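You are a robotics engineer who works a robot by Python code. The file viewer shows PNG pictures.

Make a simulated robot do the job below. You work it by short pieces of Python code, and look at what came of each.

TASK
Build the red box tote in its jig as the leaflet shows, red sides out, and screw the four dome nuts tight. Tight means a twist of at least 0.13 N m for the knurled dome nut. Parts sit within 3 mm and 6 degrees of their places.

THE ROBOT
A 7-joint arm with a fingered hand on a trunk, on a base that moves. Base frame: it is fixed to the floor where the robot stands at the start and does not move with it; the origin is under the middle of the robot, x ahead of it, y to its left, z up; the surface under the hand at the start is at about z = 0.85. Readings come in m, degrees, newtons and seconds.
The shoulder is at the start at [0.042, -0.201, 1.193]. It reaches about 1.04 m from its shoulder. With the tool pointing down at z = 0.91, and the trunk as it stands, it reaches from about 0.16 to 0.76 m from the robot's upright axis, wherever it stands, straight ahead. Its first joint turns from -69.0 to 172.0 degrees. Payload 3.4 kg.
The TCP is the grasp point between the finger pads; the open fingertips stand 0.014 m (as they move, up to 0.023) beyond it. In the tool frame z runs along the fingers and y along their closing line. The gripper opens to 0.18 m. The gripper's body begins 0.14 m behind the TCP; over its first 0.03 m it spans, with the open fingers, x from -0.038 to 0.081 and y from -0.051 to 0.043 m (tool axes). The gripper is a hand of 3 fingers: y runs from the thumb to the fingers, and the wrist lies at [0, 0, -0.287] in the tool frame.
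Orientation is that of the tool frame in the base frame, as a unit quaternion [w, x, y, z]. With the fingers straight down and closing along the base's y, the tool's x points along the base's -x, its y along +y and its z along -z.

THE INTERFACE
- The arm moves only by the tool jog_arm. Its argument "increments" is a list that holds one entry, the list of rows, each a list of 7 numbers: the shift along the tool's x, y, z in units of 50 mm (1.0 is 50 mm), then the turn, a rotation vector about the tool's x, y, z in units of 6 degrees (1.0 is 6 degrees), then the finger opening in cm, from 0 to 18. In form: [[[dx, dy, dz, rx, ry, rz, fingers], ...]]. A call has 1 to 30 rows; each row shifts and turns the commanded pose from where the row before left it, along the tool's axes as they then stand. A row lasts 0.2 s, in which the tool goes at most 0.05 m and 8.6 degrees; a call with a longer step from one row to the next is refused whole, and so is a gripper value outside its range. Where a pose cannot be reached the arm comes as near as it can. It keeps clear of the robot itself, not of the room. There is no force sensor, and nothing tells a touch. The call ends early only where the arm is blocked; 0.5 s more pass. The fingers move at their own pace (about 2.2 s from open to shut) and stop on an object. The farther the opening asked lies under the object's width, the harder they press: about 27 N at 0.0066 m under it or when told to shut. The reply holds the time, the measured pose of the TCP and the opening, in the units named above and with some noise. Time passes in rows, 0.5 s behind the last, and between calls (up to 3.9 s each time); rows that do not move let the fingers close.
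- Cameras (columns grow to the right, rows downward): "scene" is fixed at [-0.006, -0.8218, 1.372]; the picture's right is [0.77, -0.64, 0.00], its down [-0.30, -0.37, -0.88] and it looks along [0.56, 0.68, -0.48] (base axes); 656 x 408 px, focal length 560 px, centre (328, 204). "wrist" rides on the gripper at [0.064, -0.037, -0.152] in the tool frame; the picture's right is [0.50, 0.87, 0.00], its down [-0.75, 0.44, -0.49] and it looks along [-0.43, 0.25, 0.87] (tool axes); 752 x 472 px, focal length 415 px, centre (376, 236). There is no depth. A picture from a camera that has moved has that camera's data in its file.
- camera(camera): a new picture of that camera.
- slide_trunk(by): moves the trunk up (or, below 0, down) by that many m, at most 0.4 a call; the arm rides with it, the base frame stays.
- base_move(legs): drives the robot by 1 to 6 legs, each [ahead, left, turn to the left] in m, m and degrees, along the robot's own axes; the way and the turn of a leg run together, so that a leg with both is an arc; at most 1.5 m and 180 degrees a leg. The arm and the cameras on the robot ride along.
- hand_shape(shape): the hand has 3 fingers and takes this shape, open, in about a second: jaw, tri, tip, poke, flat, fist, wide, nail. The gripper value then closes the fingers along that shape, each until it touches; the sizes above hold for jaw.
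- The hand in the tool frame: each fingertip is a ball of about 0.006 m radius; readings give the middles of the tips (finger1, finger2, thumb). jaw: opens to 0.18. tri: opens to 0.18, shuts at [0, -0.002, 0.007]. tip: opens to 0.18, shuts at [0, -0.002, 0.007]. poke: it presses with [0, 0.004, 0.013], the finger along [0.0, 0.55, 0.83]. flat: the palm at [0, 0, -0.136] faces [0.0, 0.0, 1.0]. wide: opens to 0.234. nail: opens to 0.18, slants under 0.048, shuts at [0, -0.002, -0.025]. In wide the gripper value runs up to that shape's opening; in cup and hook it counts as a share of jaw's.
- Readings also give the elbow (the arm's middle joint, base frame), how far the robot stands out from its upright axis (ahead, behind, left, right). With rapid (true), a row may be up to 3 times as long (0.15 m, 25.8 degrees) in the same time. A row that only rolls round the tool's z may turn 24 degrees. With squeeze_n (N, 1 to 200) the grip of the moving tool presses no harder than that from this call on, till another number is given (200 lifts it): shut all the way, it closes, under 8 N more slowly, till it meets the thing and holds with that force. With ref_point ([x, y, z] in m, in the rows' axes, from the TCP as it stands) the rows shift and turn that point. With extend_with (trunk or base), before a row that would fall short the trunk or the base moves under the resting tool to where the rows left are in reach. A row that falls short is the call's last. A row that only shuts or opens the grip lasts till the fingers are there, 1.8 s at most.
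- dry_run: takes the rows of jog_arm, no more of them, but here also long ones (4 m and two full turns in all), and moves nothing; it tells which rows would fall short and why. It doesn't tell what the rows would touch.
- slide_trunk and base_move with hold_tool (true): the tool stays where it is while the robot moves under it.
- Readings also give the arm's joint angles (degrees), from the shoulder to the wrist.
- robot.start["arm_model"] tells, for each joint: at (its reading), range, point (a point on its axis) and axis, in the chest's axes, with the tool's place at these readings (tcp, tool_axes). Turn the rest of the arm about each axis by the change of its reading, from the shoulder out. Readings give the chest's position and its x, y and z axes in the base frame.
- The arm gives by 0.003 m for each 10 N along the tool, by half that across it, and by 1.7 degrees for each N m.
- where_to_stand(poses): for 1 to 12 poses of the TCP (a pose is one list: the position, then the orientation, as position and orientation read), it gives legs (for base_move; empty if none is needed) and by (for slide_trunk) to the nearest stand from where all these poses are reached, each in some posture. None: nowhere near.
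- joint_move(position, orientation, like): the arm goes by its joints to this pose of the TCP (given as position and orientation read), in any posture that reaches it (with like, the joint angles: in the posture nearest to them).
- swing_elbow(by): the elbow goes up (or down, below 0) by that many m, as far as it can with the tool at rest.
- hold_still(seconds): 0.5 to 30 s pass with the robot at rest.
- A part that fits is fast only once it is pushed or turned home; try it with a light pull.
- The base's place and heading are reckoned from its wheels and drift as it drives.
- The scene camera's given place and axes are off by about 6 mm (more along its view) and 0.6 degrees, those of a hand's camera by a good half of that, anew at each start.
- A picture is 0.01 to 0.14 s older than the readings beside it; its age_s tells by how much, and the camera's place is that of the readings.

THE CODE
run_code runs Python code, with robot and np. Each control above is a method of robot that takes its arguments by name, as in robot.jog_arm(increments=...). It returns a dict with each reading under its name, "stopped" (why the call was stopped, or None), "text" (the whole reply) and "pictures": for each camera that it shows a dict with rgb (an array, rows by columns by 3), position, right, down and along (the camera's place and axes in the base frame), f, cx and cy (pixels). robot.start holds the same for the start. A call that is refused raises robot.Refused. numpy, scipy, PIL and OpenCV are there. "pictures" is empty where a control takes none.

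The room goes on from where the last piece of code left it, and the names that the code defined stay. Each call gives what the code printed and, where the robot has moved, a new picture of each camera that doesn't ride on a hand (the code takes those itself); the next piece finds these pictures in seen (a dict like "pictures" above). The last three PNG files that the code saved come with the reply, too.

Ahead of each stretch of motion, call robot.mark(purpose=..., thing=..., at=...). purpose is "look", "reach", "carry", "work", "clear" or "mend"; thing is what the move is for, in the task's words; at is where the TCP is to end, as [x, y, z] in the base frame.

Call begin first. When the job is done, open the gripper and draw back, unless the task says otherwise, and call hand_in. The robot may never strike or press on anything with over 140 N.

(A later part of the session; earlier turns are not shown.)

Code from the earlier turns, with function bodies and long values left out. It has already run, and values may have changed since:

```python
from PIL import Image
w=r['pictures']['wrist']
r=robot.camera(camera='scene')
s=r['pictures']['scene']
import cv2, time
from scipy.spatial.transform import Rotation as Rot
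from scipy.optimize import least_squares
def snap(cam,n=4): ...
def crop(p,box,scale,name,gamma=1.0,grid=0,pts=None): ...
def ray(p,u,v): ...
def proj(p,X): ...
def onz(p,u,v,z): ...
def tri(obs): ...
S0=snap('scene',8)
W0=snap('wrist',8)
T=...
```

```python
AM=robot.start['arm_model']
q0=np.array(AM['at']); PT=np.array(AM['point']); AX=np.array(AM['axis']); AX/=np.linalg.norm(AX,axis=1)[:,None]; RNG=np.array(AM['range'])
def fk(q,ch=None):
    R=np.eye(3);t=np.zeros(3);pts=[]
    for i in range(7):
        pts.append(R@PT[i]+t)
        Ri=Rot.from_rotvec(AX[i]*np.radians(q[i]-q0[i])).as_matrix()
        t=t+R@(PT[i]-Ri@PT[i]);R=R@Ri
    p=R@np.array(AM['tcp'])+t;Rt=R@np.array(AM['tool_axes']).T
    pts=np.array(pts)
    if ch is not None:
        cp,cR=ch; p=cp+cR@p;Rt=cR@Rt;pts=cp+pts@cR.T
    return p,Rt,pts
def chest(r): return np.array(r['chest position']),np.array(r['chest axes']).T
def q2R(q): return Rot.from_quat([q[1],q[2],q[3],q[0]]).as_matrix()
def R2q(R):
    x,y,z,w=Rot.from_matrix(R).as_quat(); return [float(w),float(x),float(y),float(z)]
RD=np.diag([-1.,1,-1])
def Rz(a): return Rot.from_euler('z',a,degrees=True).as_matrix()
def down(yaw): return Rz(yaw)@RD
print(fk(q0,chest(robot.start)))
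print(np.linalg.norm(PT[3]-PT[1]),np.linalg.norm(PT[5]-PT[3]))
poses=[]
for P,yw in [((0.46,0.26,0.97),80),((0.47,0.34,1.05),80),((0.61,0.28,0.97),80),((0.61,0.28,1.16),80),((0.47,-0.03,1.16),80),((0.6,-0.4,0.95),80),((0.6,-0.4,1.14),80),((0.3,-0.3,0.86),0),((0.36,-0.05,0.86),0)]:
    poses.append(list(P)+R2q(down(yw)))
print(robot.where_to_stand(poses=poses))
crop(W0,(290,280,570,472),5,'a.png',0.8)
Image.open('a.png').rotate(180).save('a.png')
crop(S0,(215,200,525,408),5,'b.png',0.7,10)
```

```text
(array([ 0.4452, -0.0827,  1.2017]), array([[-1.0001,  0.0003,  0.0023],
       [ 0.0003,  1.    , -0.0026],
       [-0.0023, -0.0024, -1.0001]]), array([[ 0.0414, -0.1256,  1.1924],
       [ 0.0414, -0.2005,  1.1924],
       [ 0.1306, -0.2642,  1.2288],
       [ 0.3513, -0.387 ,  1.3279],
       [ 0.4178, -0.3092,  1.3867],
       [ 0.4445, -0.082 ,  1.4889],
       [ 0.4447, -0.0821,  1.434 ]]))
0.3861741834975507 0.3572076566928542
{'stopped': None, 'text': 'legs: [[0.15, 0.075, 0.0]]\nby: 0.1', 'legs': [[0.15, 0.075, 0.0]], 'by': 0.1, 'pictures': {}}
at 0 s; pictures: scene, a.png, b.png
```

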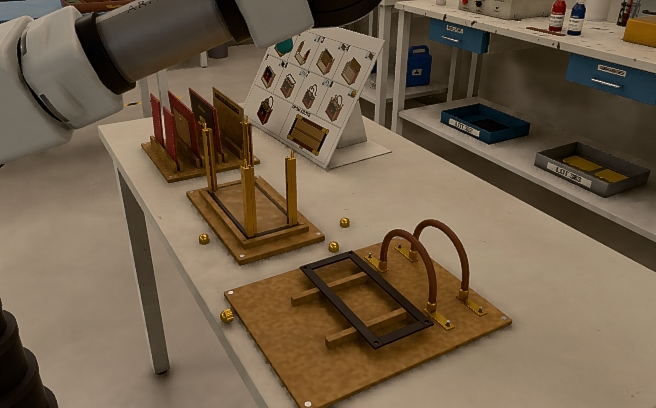

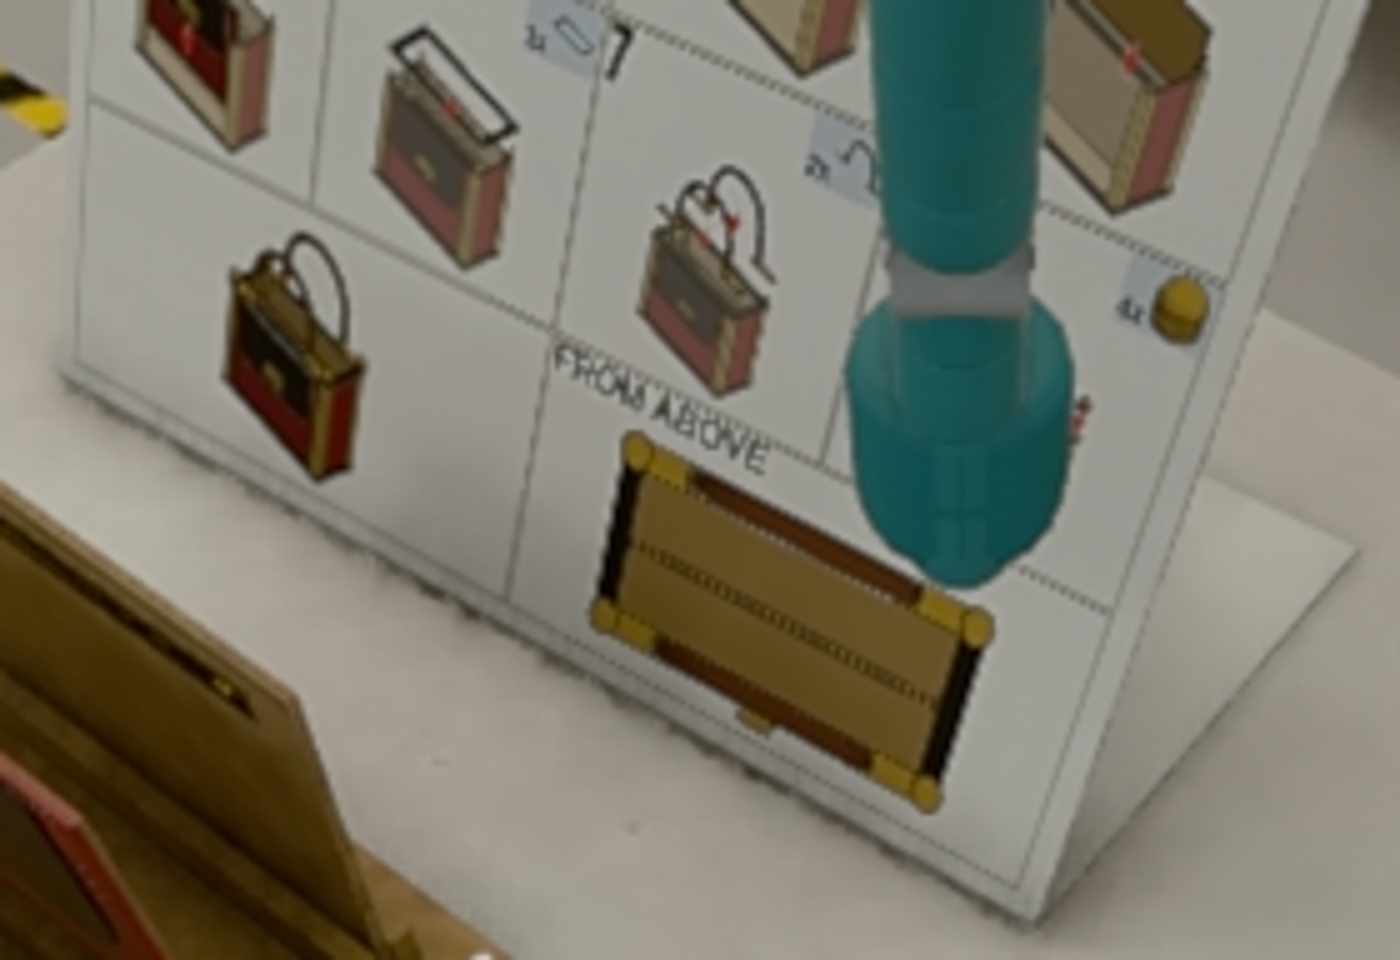

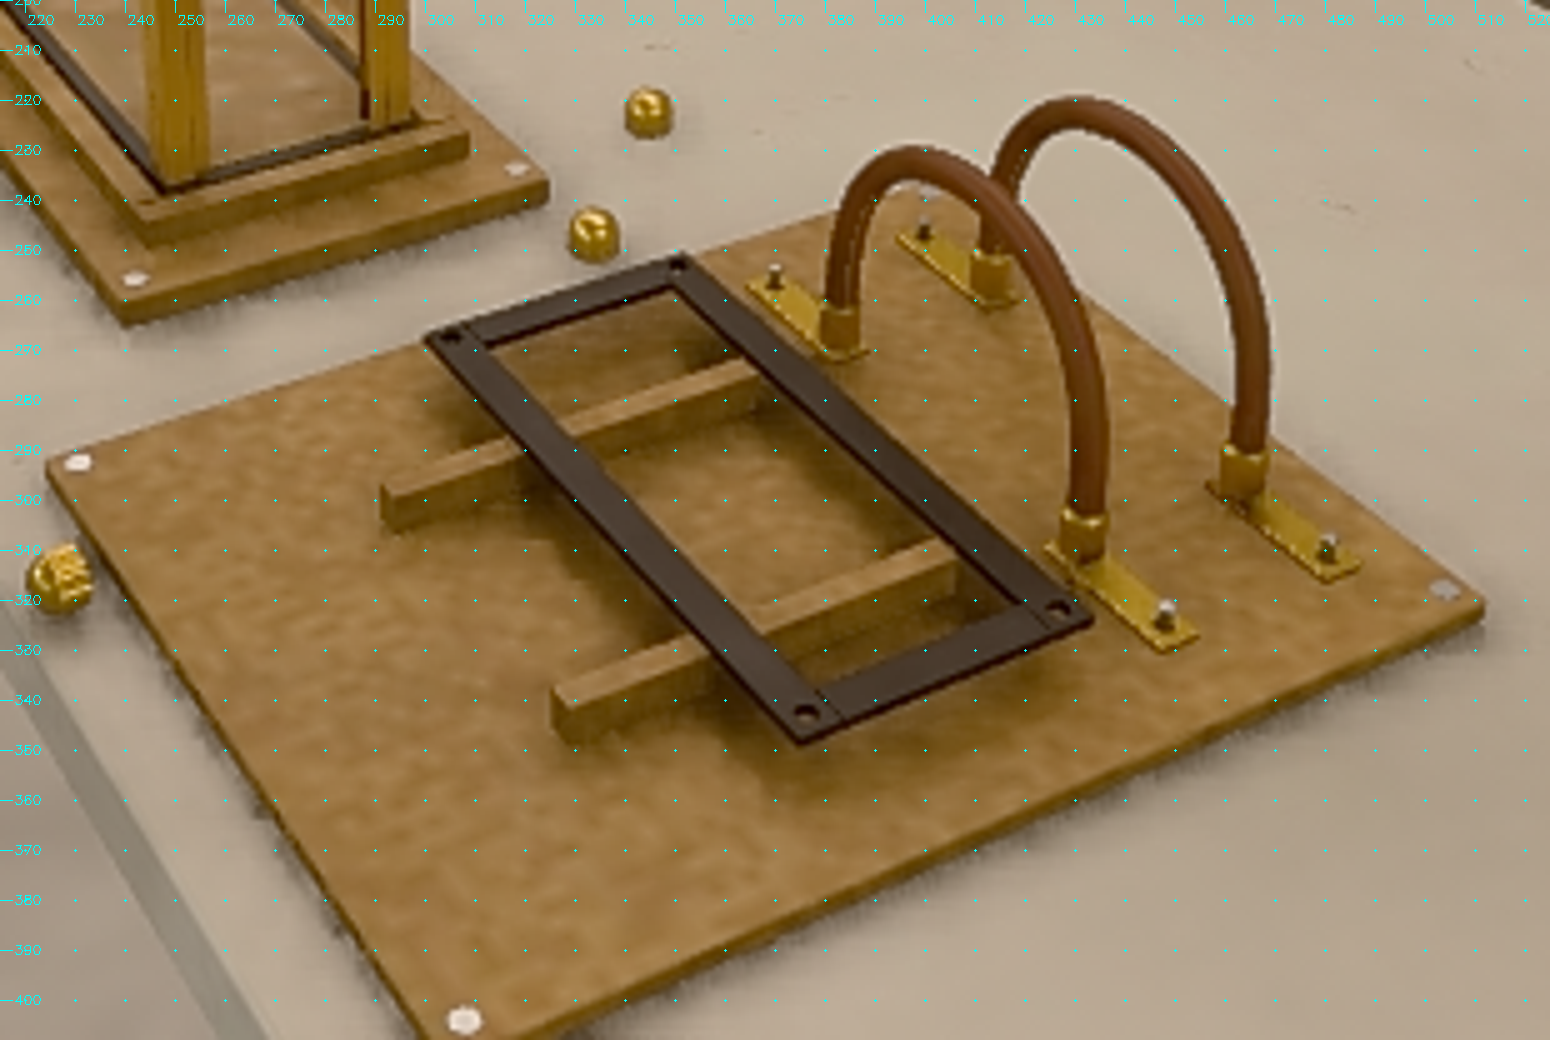

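```python
def ik(P,R,ch,qi,wm=0.0,use7=True):
    mid=RNG.mean(1);half=(RNG[:,1]-RNG[:,0])/2
    def f(q):
        p,Rt,_=fk(q,ch)
        e=Rot.from_matrix(Rt.T@R).as_rotvec() if use7 else (Rt[:,2]-R[:,2])
        return np.r_[(p-P)*1000,e*300,wm*((q-mid)/half)**3,0.002*(q-qi)]
    s=least_squares(f,np.clip(qi,RNG[:,0]+.1,RNG[:,1]-.1),bounds=(RNG[:,0],RNG[:,1]),max_nfev=60)
    return s.x,np.linalg.norm(s.fun[:3]),np.linalg.norm(s.fun[3:6])
cp0,cR0=chest(robot.start)
tests=[(0.46,0.26,0.97),(0.47,0.35,1.03),(0.61,0.28,0.97),(0.61,0.28,1.08),(0.47,-0.03,1.16),(0.52,-0.03,0.98),(0.6,-0.38,0.96),(0.55,-0.38,0.96),(0.3,-0.3,0.86),(0.36,-0.05,0.86),(0.585,-0.16,0.86)]
for st in [(0.04,0.18,0.10),(0.04,0.2,0.16),(0.04,0.25,0.12)]:
    print(st)
    ch=(cp0+np.array(st),cR0)
    for P in tests:
        q,e,e2=ik(np.array(P),RD,ch,np.array([100,40,-70,80,-60,90,0.]),wm=1.0,use7=False)
        print('  ',P,np.round(q),round(e,1),round(e2,1),np.round(fk(q,ch)[2][3],2))
print([onz(S0,u/3,v/3,0.85) for u,v in [(297,378),(560,800),(810,1224)]],[onz(W0,u/2,v/2,0.85) for u,v in [(1005,0),(1170,170)]])
```

```text
(0.04, 0.18, 0.1)
   (0.46, 0.26, 0.97) [ 100.   15. -102.  100.  -86.   78.    0.] 0.0 0.0 [ 0.46 -0.09  1.33]
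   (0.47, 0.35, 1.03) [ 106.    2. -101.   87.  -77.   81.   -0.] 0.0 0.0 [ 0.46 -0.    1.37]
   (0.61, 0.28, 0.97) [  97.    8. -100.   69.  -84.   82.   -0.] 0.0 0.0 [ 0.47 -0.04  1.31]
   (0.61, 0.28, 1.08) [ 108.    8. -102.   69.  -73.   86.   -0.] 0.0 0.0 [ 0.46 -0.04  1.38]
   (0.47, -0.03, 1.16) [ 122.   58. -101.  111.  -72.   97.    0.] 0.0 0.0 [ 0.29 -0.33  1.39]
   (0.52, -0.03, 0.98) [ 97.  56. -98. 107. -90.  85.   0.] 0.0 0.0 [ 0.32 -0.32  1.3 ]
   (0.6, -0.38, 0.96) [ 89.  70. -89.  63. -90.  85.   0.] 0.0 0.0 [ 0.24 -0.37  1.28]
   (0.55, -0.38, 0.96) [ 84.  78. -84.  74. -91.  85.  -0.] 0.0 0.0 [ 0.19 -0.39  1.28]
   (0.3, -0.3, 0.86) [ 32. 109. -67. 117. -92.  49.   0.] 0.0 0.0 [ 0.05 -0.39  1.38]
   (0.36, -0.05, 0.86) [  69.   70.  -88.  130. -111.   79.    0.] 0.0 0.0 [ 0.23 -0.37  1.23]
   (0.585, -0.16, 0.86) [ 78.  61. -89.  86. -97.  76.  -0.] 0.0 0.0 [ 0.29 -0.34  1.23]
(0.04, 0.2, 0.16)
   (0.46, 0.26, 0.97) [  93.   18. -103.  101.  -94.   77.    0.] 0.0 0.0 [ 0.46 -0.09  1.34]
   (0.47, 0.35, 1.03) [  99.    5. -101.   90.  -85.   79.   -0.] 0.0 0.0 [ 0.47 -0.    1.38]
   (0.61, 0.28, 0.97) [  91.   10. -100.   70.  -90.   79.   -0.] 0.0 0.0 [ 0.46 -0.04  1.32]
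   (0.61, 0.28, 1.08) [ 103.   11. -101.   72.  -79.   83.   -0.] 0.0 0.0 [ 0.46 -0.04  1.4 ]
   (0.47, -0.03, 1.16) [114.  63. -99. 114. -78.  94.   0.] 0.0 0.0 [ 0.28 -0.33  1.42]
   (0.52, -0.03, 0.98) [ 88.  58. -95. 105. -96.  81.  -0.] 0.0 0.0 [ 0.31 -0.31  1.32]
   (0.6, -0.38, 0.96) [ 80.  68. -86.  57. -89.  79.  -0.] 0.0 0.0 [ 0.25 -0.35  1.31]
   (0.55, -0.38, 0.96) [ 75.  76. -82.  68. -91.  79.   0.] 0.0 0.0 [ 0.2  -0.37  1.32]
   (0.3, -0.3, 0.86) [ 24. 103. -67. 110. -94.  42.   0.] 0.0 0.0 [ 0.07 -0.38  1.41]
   (0.36, -0.05, 0.86) [  57.   71.  -84.  125. -117.   74.    0.] 0.0 0.0 [ 0.21 -0.35  1.26]
   (0.585, -0.16, 0.86) [ 71.  60. -87.  80. -99.  71.   0.] 0.0 0.0 [ 0.29 -0.32  1.27]
(0.04, 0.25, 0.12)
   (0.46, 0.26, 0.97) [  98.   26. -103.  107.  -90.   79.    0.] 0.0 0.0 [ 0.44 -0.09  1.33]
   (0.47, 0.35, 1.03) [ 105.   12. -102.   97.  -81.   80.   -0.] 0.0 0.0 [ 0.46 -0.    1.38]
   (0.61, 0.28, 0.97) [  95.   18. -101.   77.  -86.   80.   -0.] 0.0 0.0 [ 0.46 -0.04  1.32]
   (0.61, 0.28, 1.08) [ 107.   18. -102.   77.  -76.   85.   -0.] 0.0 0.0 [ 0.45 -0.04  1.39]
   (0.47, -0.03, 1.16) [119.  68. -99. 111. -76. 100.   0.] 0.0 0.0 [ 0.24 -0.3   1.38]
   (0.52, -0.03, 0.98) [ 92.  65. -94. 105. -93.  85.   0.] 0.0 0.0 [ 0.27 -0.29  1.3 ]
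   (0.6, -0.38, 0.96) [ 86.  68. -88.  48. -88.  83.  -0.] 0.0 0.0 [ 0.26 -0.29  1.29]
   (0.55, -0.38, 0.96) [ 81.  76. -84.  61. -90.  83.  -0.] 0.0 0.0 [ 0.2  -0.32  1.29]
   (0.3, -0.3, 0.86) [ 31. 108. -72. 106. -83.  44.   0.] 0.0 0.0 [ 0.05 -0.33  1.4 ]
   (0.36, -0.05, 0.86) [  54.   80.  -76.  126. -110.   74.    0.] 0.0 0.0 [ 0.16 -0.32  1.26]
   (0.585, -0.16, 0.86) [ 74.  64. -86.  79. -96.  74.  -0.] 0.0 0.0 [ 0.27 -0.28  1.25]
[array([0.4156, 0.6398, 0.85  ]), array([ 0.2943, -0.0962,  0.85  ]), array([ 0.2359, -0.4211,  0.85  ])] [array([ 0.318 , -0.0094,  0.85  ]), array([0.338 , 0.1266, 0.85  ])]
at 0 s; pictures: none, as the robot has not moved
```

```python
robot.mark(purpose='reach',thing='side panel in the rack',at=[0.47,0.09,1.2])
r=robot.slide_trunk(by=0.12,hold_tool=True); print(r['text'])
r=robot.base_move(legs=[[0.02,0.18,0]]); print(r['text'])
last=r
W1=snap('wrist',6); S1=snap('scene',4)
print({k:v for k,v in W1.items() if k!='rgb'})
crop(W1,(0,0,752,472),2,'a.png',0.8,50)
```

```text
clock: 2.3
position: [0.4492, -0.088, 1.1989]
orientation: [-0.002, 0.0, 1.0, 0.001]
finger_gap: 0.1799
shape: jaw
fingertips: [[0.0833, 0.0472, 0.0075], [-0.083, 0.0482, 0.0065], [0.0, -0.0963, 0.0077]]
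joint angles: [103.7, 37.3, -80.7, 100.6, -76.2, 104.9, 155.9]
elbow: [0.3392, -0.4075, 1.3896]
trunk travel left (down, up): [-0.42, 0.122]
robot x, y, heading: [0.0002, 0.0028, -0.1]
stands out: [0.561, 0.255, 0.238, 0.489]
chest position: [0.0063, -0.0059, 1.3109]
chest axes: [[0.9999, 0.0001, -0.0131], [0.0, 1.0, 0.0036], [0.0131, -0.0036, 0.9999]]
clock: 4.7
position: [0.4681, 0.0869, 1.1988]
orientation: [-0.001, 0.001, 1.0, 0.001]
finger_gap: 0.1799
shape: jaw
fingertips: [[0.0833, 0.0472, 0.0075], [-0.083, 0.0482, 0.0065], [0.0, -0.0963, 0.0077]]
joint angles: [103.7, 37.3, -80.6, 100.6, -76.2, 104.9, 155.9]
elbow: [0.3555, -0.2333, 1.3887]
trunk travel left (down, up): [-0.418, 0.125]
robot x, y, heading: [0.0181, 0.1759, -0.1]
stands out: [0.561, 0.271, 0.264, 0.489]
chest position: [0.0244, 0.1718, 1.3101]
chest axes: [[0.9999, -0.0028, -0.0132], [0.0028, 1.0, 0.0036], [0.0132, -0.0036, 0.9999]]
{'position': array([0.4057, 0.0509, 1.3519]), 'right': array([-0.4981,  0.8671,  0.0035]), 'down': array([0.7561, 0.4323, 0.4912]), 'along': array([ 0.4245,  0.2473, -0.871 ]), 'f': np.float64(414.59999999999997), 'cx': np.float64(376.0), 'cy': np.float64(236.0), 'tcp': None, 'reply': {'stopped': None, 'taken': ''}}
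at 5 s; pictures: scene, a.png
```

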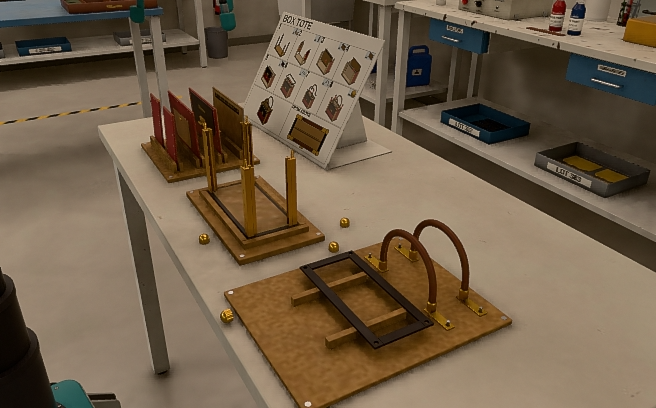

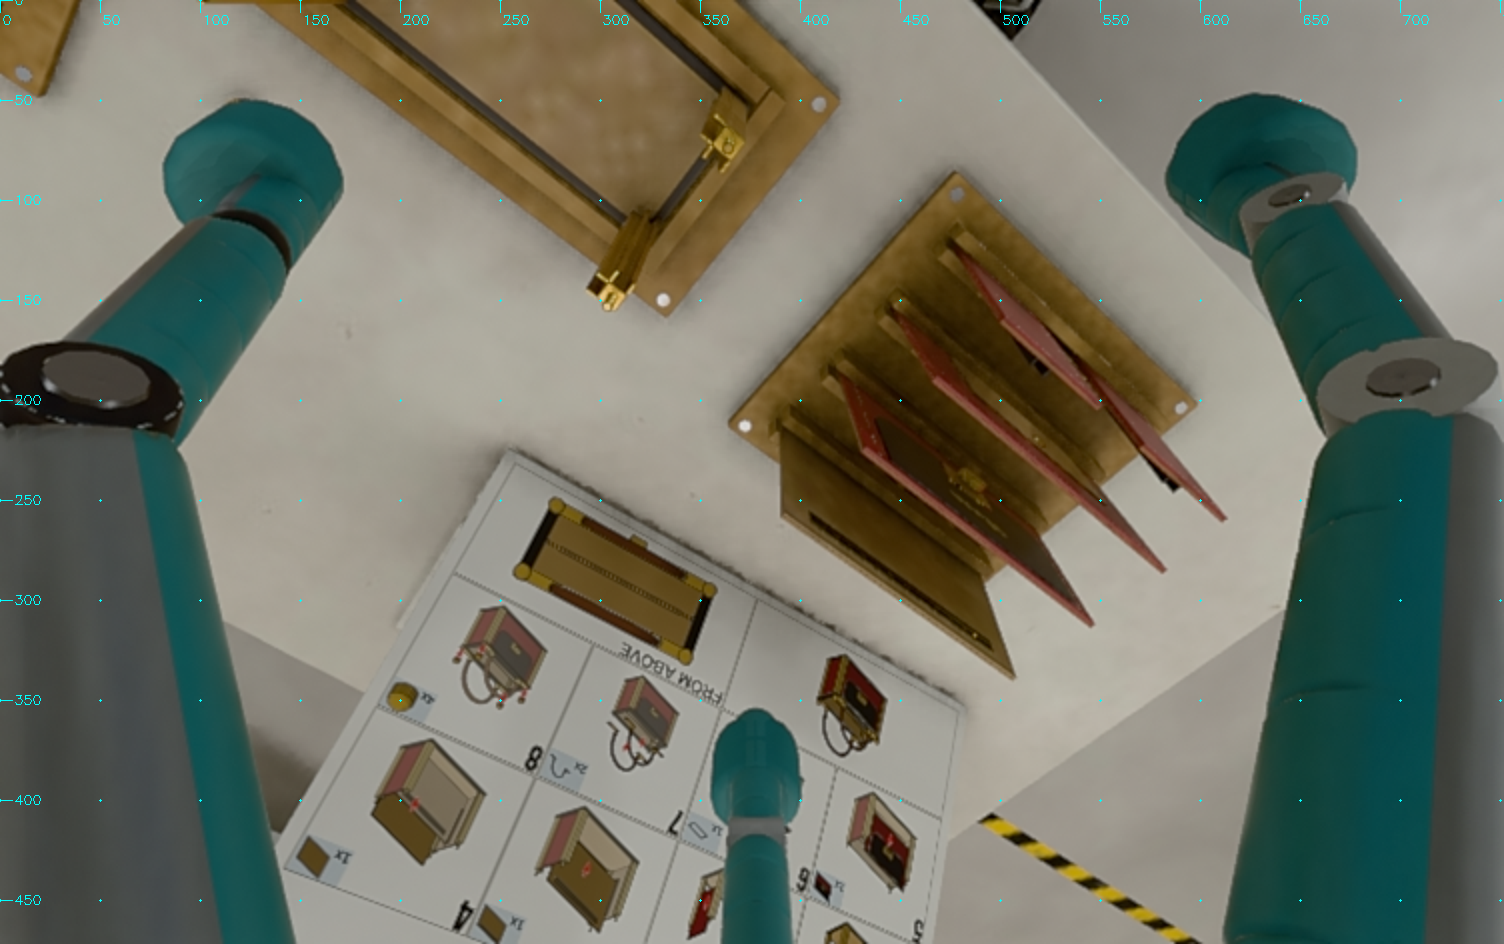

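```python
a=crop(W1,(130,300,370,472),6,'a.png',0.7); Image.open('a.png').rotate(180).save('a.png')
a=crop(W1,(330,300,490,472),6,'b.png',0.7); Image.open('b.png').rotate(180).save('b.png')
crop(S1,(255,5,395,125),10,'c.png',0.7)
```

```text
at 5 s; pictures: a.png, b.png, c.png
```

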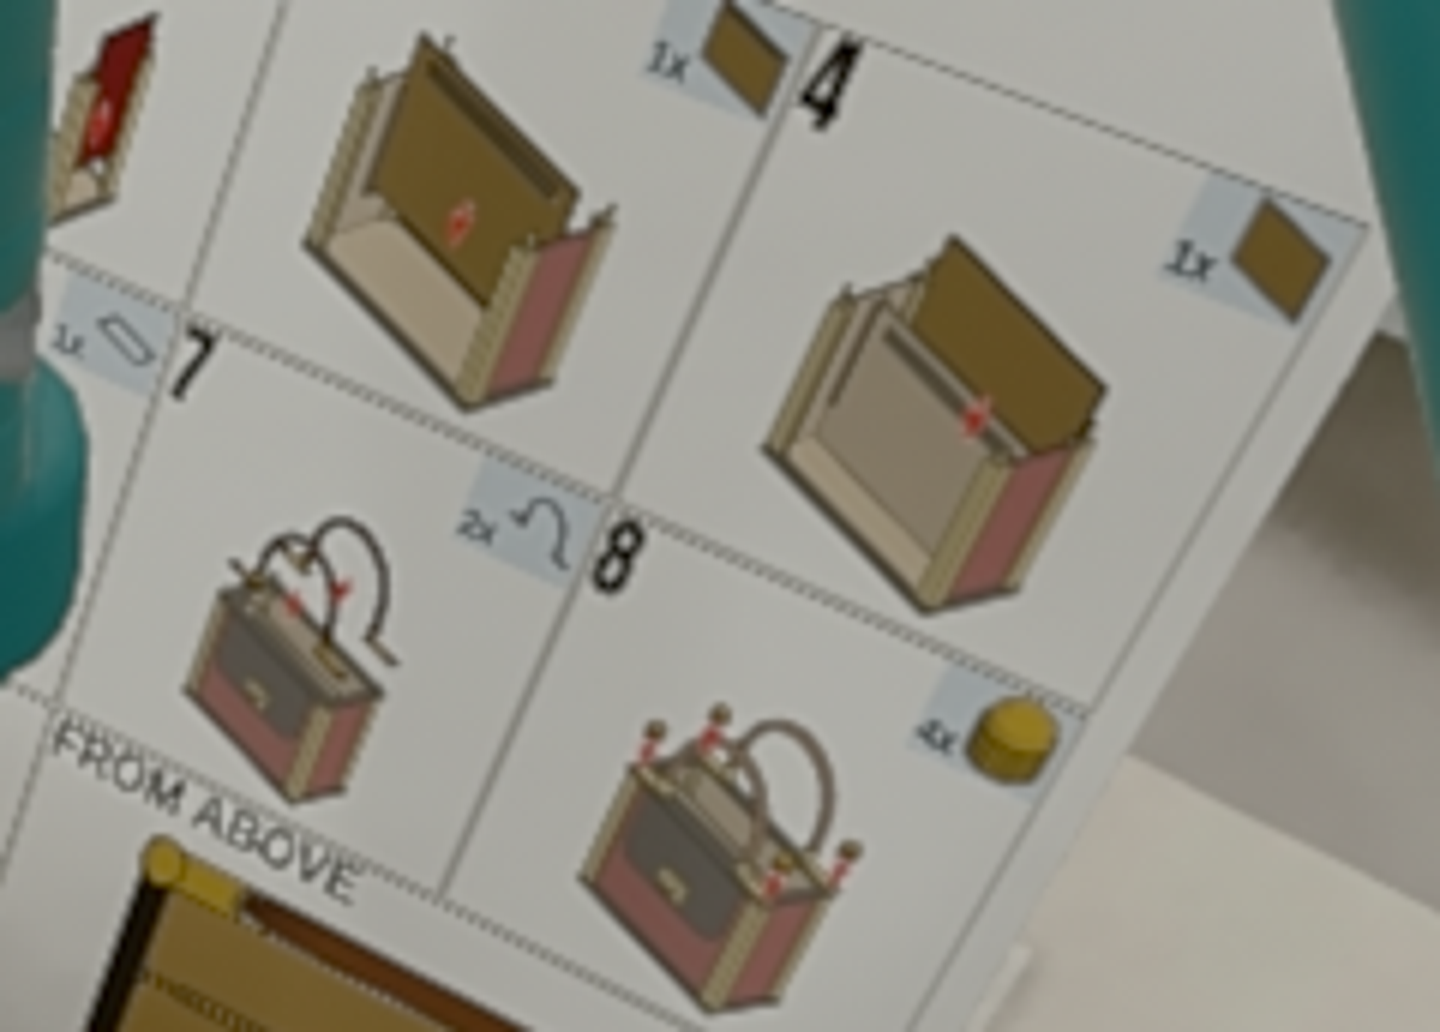

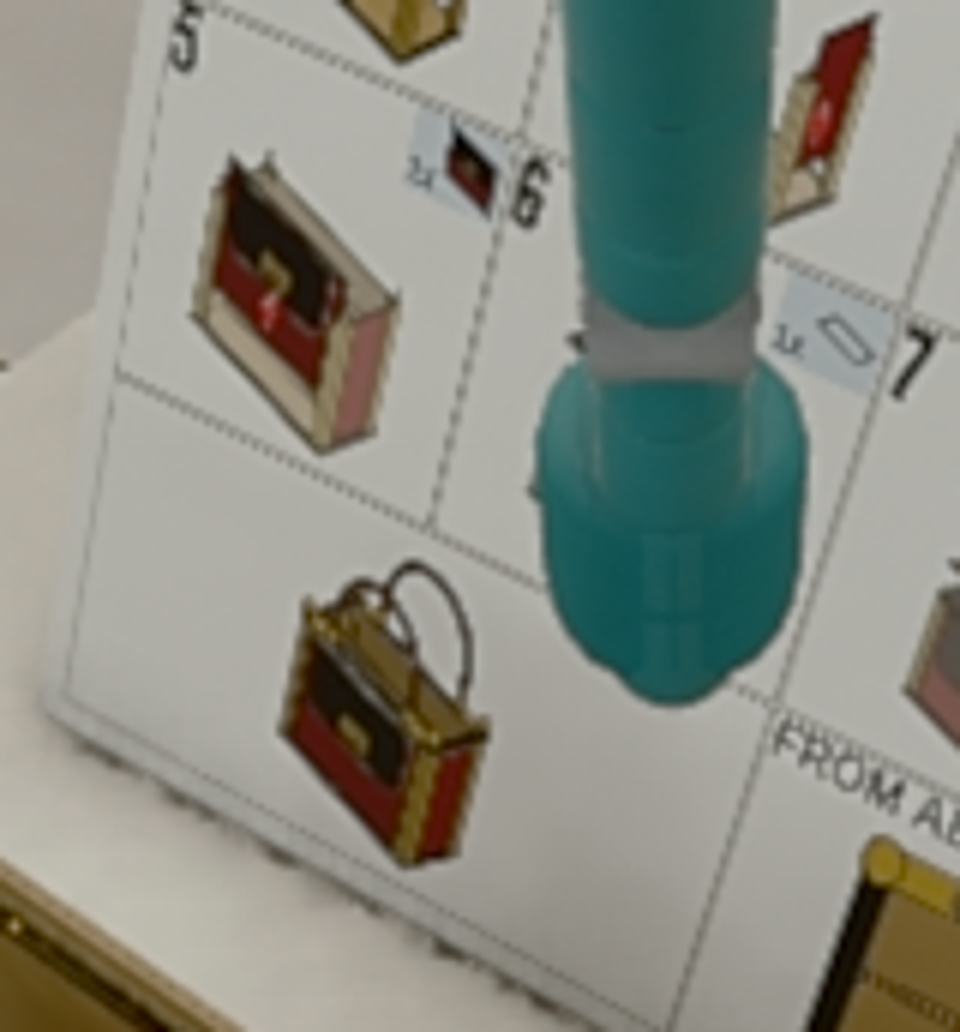

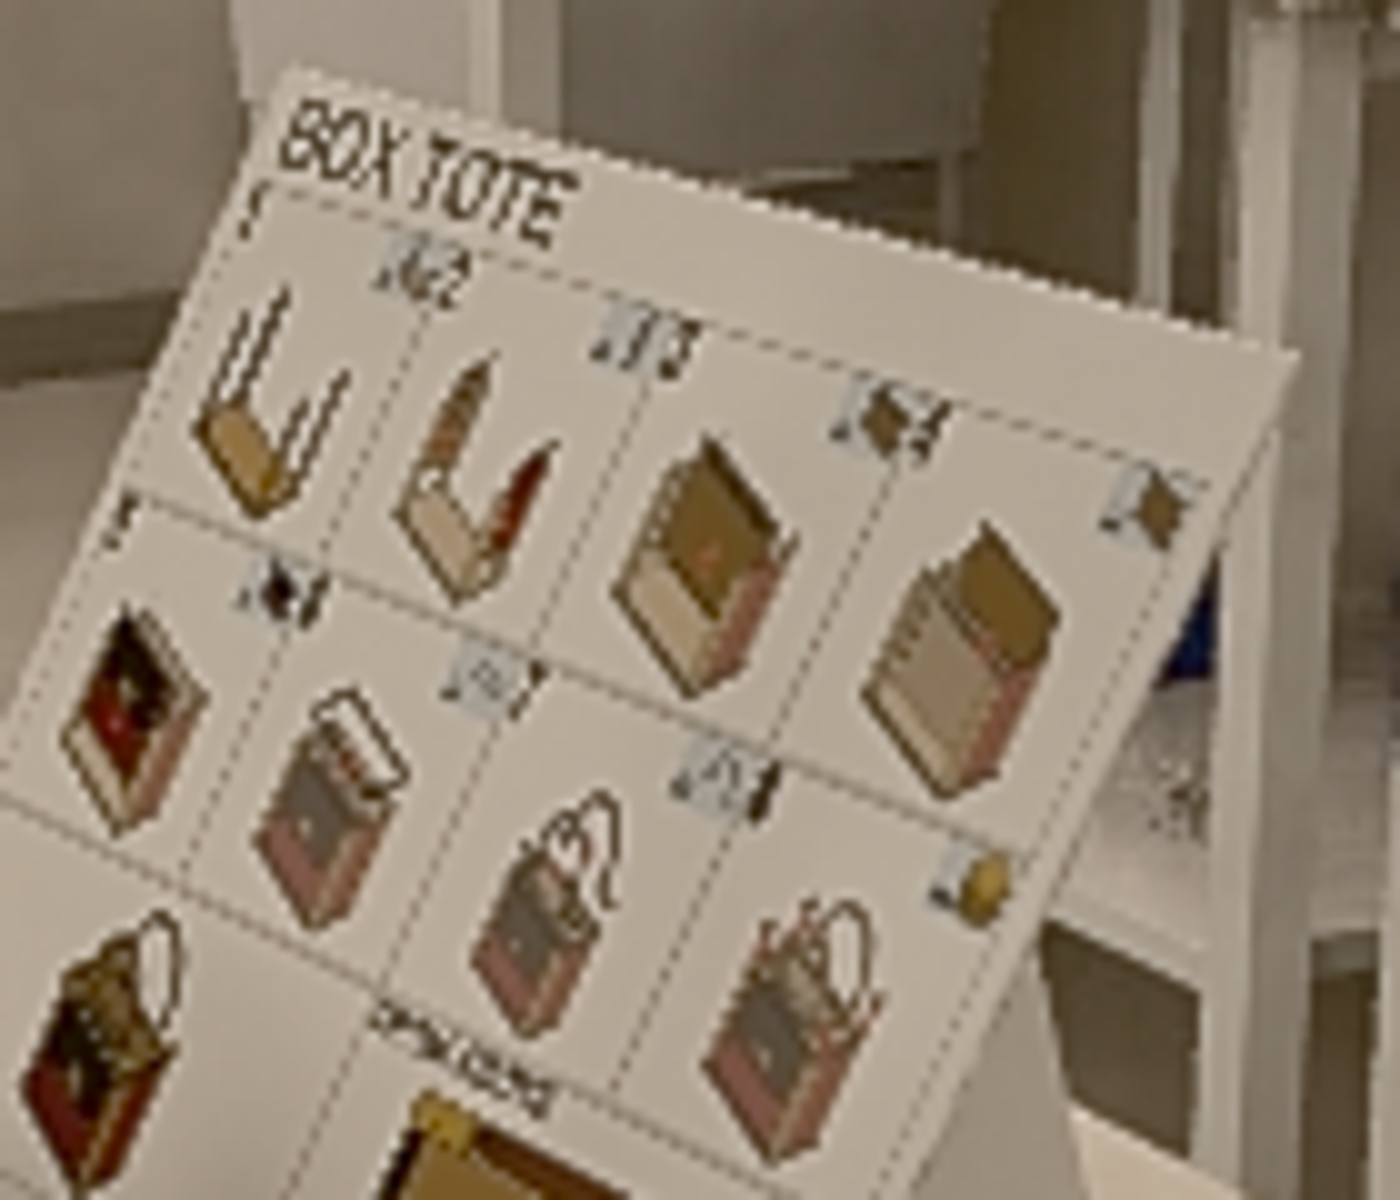

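```python
crop(S1,(110,0,260,50),10,'a.png',0.7,10)
crop(W1,(355,80,625,350),5,'b.png',0.6,20)
crop(W1,(280,30,430,170),9,'c.png',0.6,10)
```

```text
at 5 s; pictures: a.png, b.png, c.png
```

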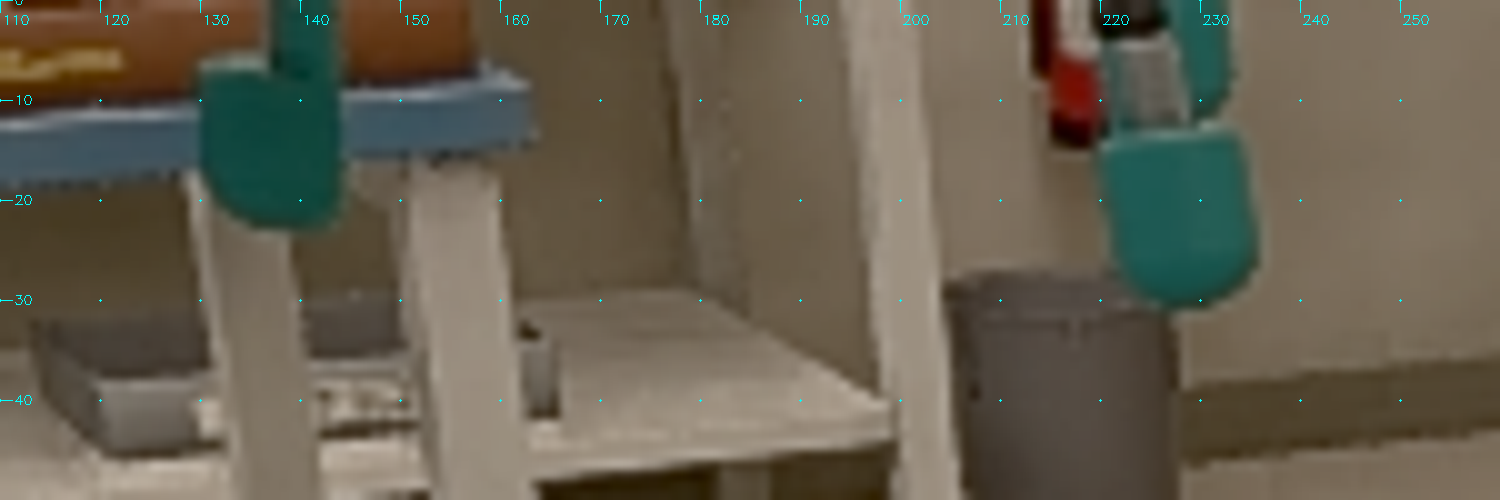

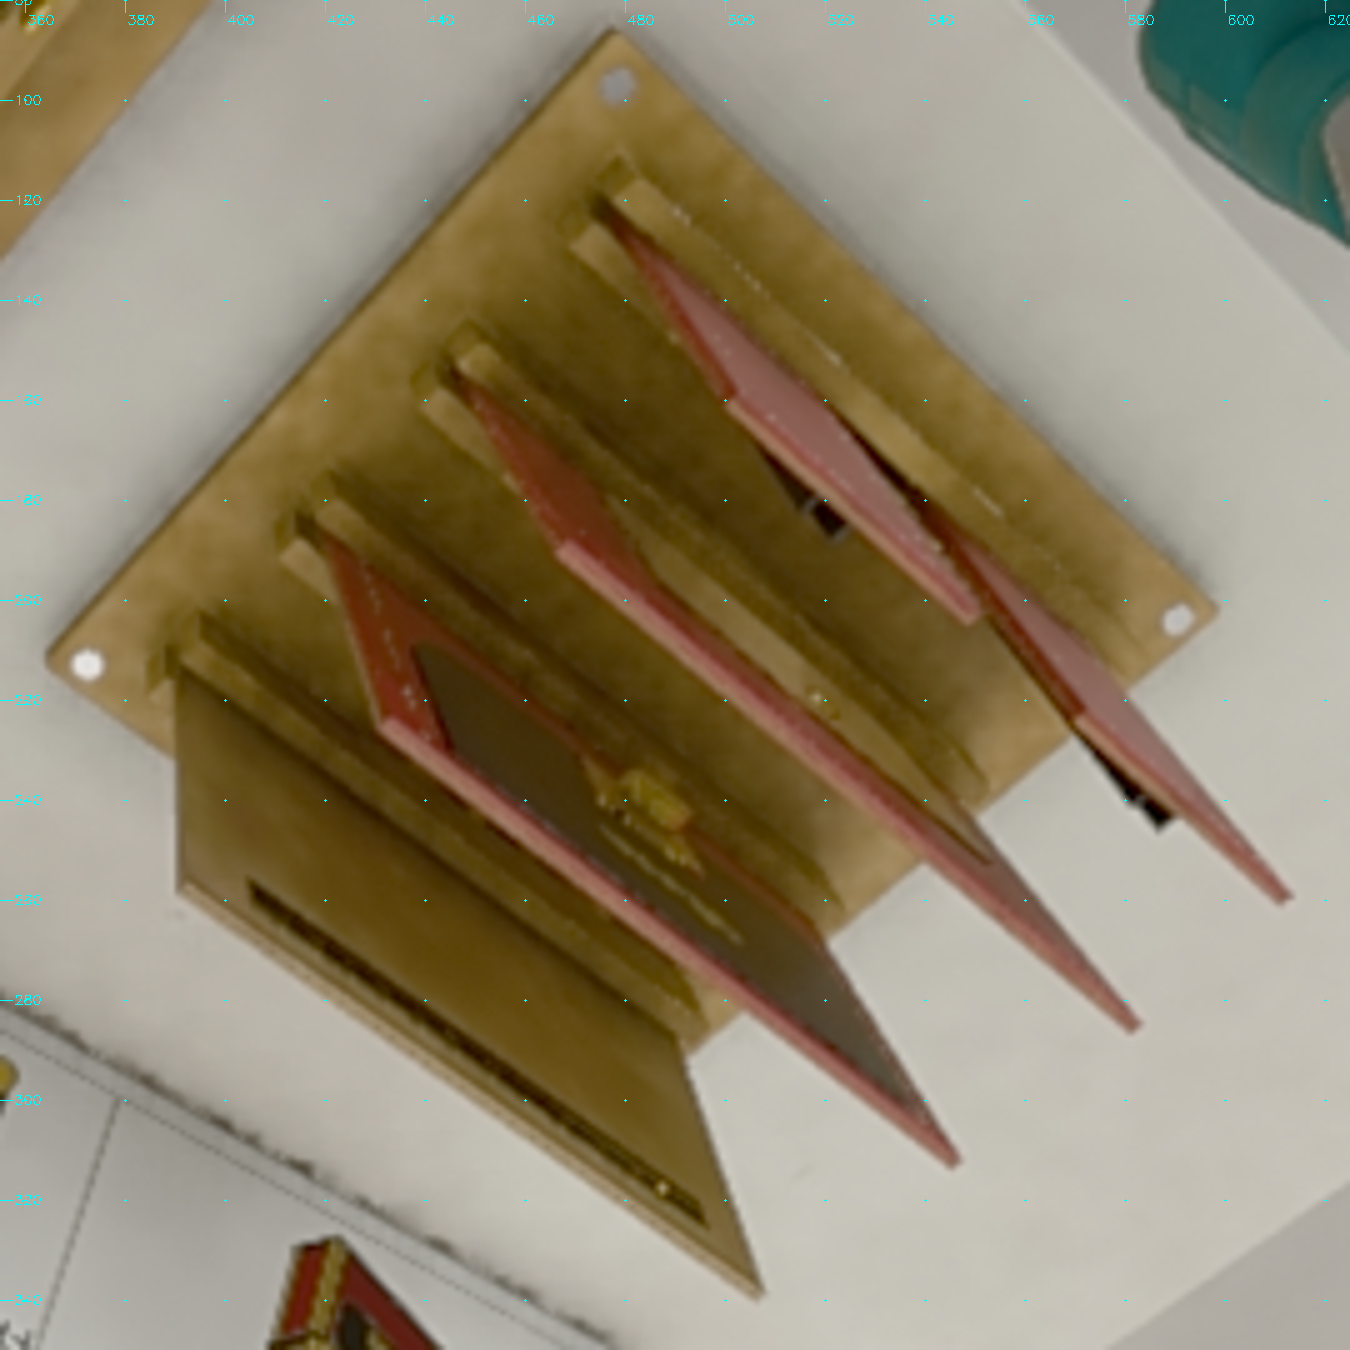

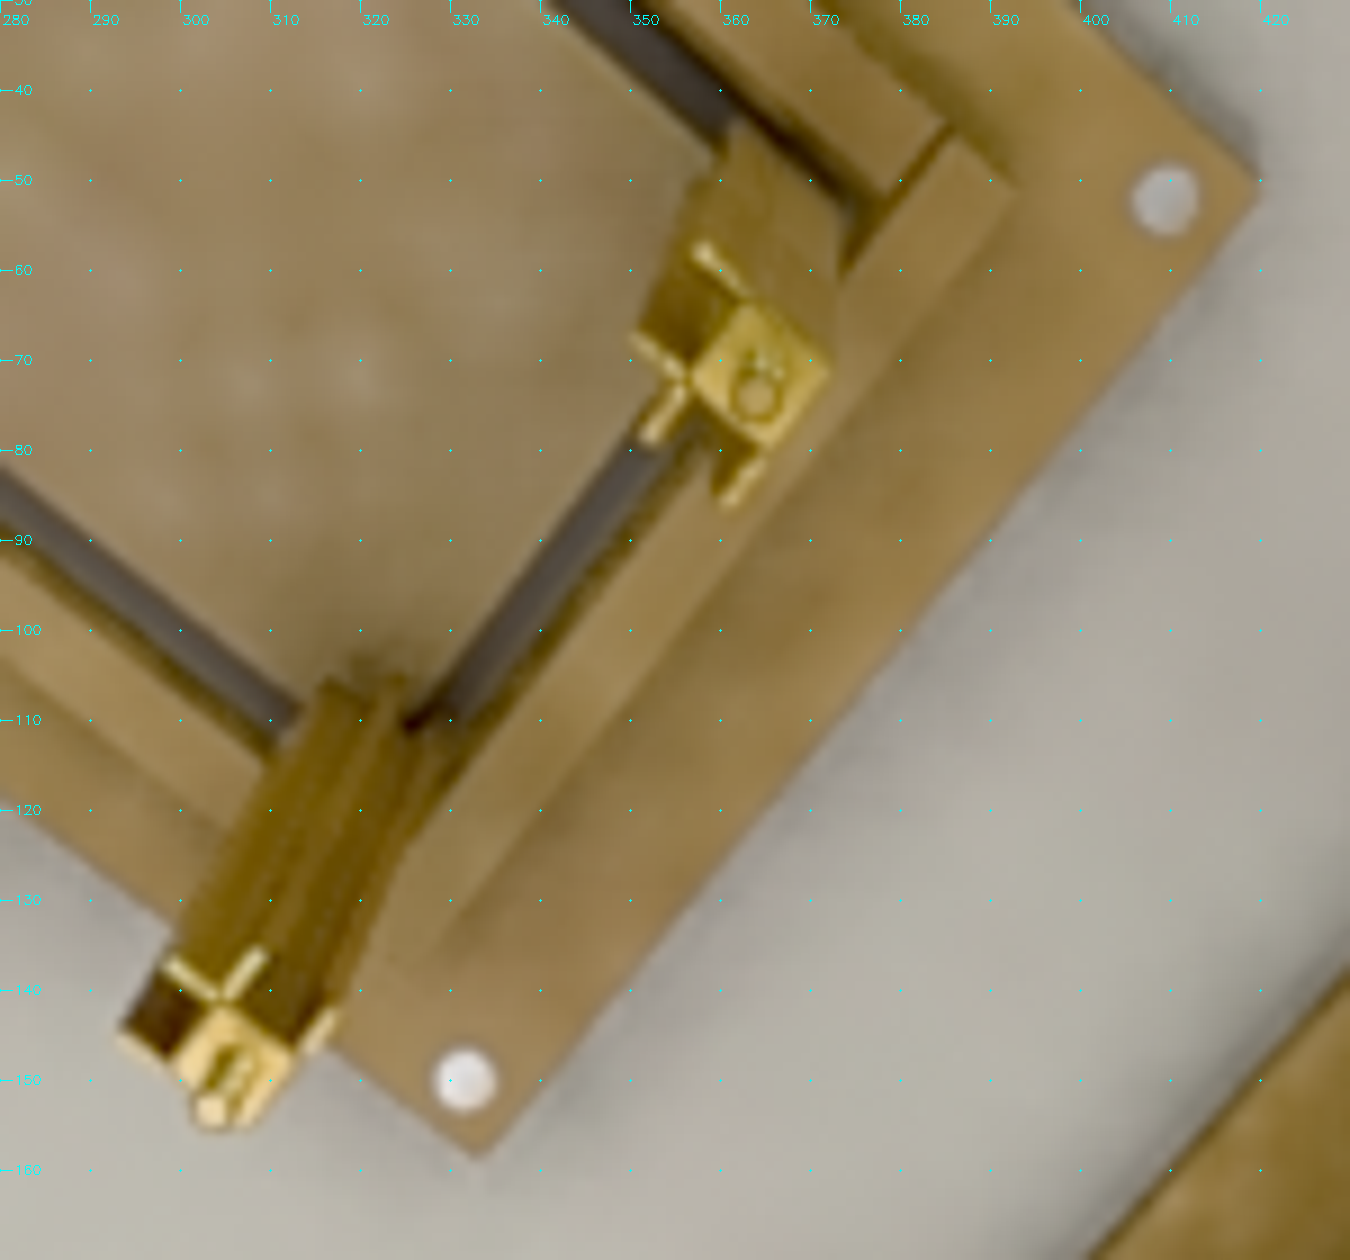

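```python
from scipy.ndimage import gaussian_filter1d
class St: pass
C=St(); C.P=np.array(last['position']); C.R=q2R(last['orientation']); C.g=18.0; C.yaw=0.0
C.P=np.array([0.4681,0.0869,1.1988]); C.R=RD.copy()
LOG=[]
def pose_of(r): return np.array(r['position']),q2R(r['orientation'])
def yaw_of(R): return np.degrees(np.arctan2(-R[0,1],R[1,1]))
def plan(wps,v=0.035,w=7.5,blend=0.6,ease=True):
    """wps: list of (P,R,gap[,v]); returns list of (P,R,g)"""
    nodes=[(C.P,C.R,C.g)];ts=[0.0]
    for wp in wps:
        P,R,g=wp[:3]; vv=wp[3] if len(wp)>3 else v
        P=np.array(P,float); R=nodes[-1][1] if R is None else R; g=nodes[-1][2] if g is None else g
        a=np.degrees(Rot.from_matrix(nodes[-1][1].T@R).magnitude())
        ts.append(ts[-1]+max(np.linalg.norm(P-nodes[-1][0])/vv,a/w,abs(g-nodes[-1][2])/1.7,0.3)); nodes.append((P,R,g))
    ts=np.array(ts);T=ts[-1];K=20;pad=3*blend if ease else 0
    qs=[Rot.from_matrix(n[1]).as_quat() for n in nodes]
    tt=np.arange(-int(6*K),int((T+6)*K))/K;D=[];prev=qs[0]
    for t in tt:
        t=min(max(t,0),T);i=min(np.searchsorted(ts,t,side='right')-1,len(ts)-2);f=(t-ts[i])/(ts[i+1]-ts[i])
        a,b=nodes[i],nodes[i+1]
        q=(Rot.from_matrix(a[1])*Rot.from_rotvec(f*Rot.from_matrix(a[1].T@b[1]).as_rotvec())).as_quat()
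        if q@prev<0:q=-q
        prev=q;D.append(np.r_[a[0]+f*(b[0]-a[0]),q,a[2]+f*(b[2]-a[2])])
    D=np.array(D)
    if blend>0: D=gaussian_filter1d(D,blend*K,axis=0,mode='nearest')
    e=blend*0.9; n=int(np.ceil(T+2*e-1e-6)); out=[]
    for k in range(1,n+1):
        t=-e+(T+2*e)*k/n; d=np.array([np.interp(t,tt,D[:,j]) for j in range(8)])
        out.append((d[:3],Rot.from_quat(d[3:7]).as_matrix(),float(d[7])))
    out[-1]=nodes[-1]
    return out
def torows(seq,start=None):
    P,R=(C.P,C.R) if start is None else start;rows=[]
    for P1,R1,g in seq:
        d=R.T@(P1-P)/0.05; rv=np.degrees(Rot.from_matrix(R.T@R1).as_rotvec())/6
        rows.append([float(x) for x in np.r_[d,rv,np.clip(g,0,18)]]);P,R=P1,R1
    return rows
def show(r):
    P,R=pose_of(r)
    print('t',r['clock'],'P',P,'err mm',np.round((P-C.P)*1000,1),'rot err',np.round(np.degrees(Rot.from_matrix(R@C.R.T).as_rotvec()),2),'yaw',round(yaw_of(R),1),'gap',r['finger_gap'],'q',r['joint angles'],'stopped',r['stopped'])
def run(seq,quiet=False,**kw):
    global last
    for i in range(0,len(seq),30):
        s=seq[i:i+30]; r=robot.jog_arm(increments=[torows(s)],**kw); last=r
        C.P,C.R,C.g=np.array(s[-1][0]),s[-1][1],s[-1][2]; LOG.append((C.P,C.R,C.g,{k:v for k,v in r.items() if k!='pictures'}))
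        if not quiet or r['stopped']: show(r)
        if r['stopped']: print(r['text']); raise RuntimeError('stopped')
    return r
def dry(seq):
    print(len(seq),'rows:',robot.dry_run(increments=[torows(seq[:30])])['text'])
def go(wps,kw={},**k): return run(plan(wps,**k),**kw)
V={'S0':S0,'W0':W0,'W1':W1,'S1':S1}
def look(name,n=5):
    V[name]=snap('wrist',n); V[name]['cmd']=(C.P.copy(),C.R.copy()); V[name]['read']={k:v for k,v in last.items() if k not in('pictures','text')}; return V[name]
seq=plan([((0.465,0.17,1.14),down(40),10)]); dry(seq)
seq2=plan([((0.465,0.17,1.14),down(40),10),((0.46,0.25,1.05),down(78),3)]); dry(seq2)
robot.mark(purpose='reach',thing='side panel',at=[0.46,0.25,0.975])
r=run(seq); print(r['text'])
look('W2'); crop(V['W2'],(0,0,752,472),2,'a.png',0.7,50)
```

```text
7 rows: every row is in reach
fingertips at the last pose, as now bent (base frame): [[0.37, 0.156, 1.135], [0.497, 0.263, 1.135], [0.526, 0.099, 1.135]]
12 rows: every row is in reach
fingertips at the last pose, as now bent (base frame): [[0.395, 0.181, 1.045], [0.43, 0.344, 1.046], [0.553, 0.232, 1.045]]
t 7.4 P [0.4635 0.1724 1.1391] err mm [-1.5  2.4 -0.9] rot err [-0.11 -0.04 -0.38] yaw 39.6 gap 0.0993 q [101.0, 26.8, -85.9, 99.6, -79.6, 97.2, 124.0] stopped None
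clock: 7.4
position: [0.4635, 0.1724, 1.1391]
orientation: [0.0, -0.339, 0.941, -0.001]
finger_gap: 0.0993
shape: jaw
fingertips: [[0.0484, 0.0283, 0.0071], [-0.0478, 0.0279, 0.0075], [-0.0001, -0.0564, 0.0073]]
joint angles: [101.0, 26.8, -85.9, 99.6, -79.6, 97.2, 124.0]
elbow: [0.3958, -0.1691, 1.3825]
joints allow a turn about the tool's z of: [50.0, -290.0]
trunk travel left (down, up): [-0.418, 0.125]
robot x, y, heading: [0.0182, 0.1757, -0.1]
stands out: [0.554, 0.271, 0.264, 0.418]
chest position: [0.0261, 0.1725, 1.3141]
chest axes: [[0.9999, -0.0027, -0.013], [0.0028, 1.0, 0.003], [0.013, -0.003, 0.9999]]
at 7 s; pictures: scene, a.png
```

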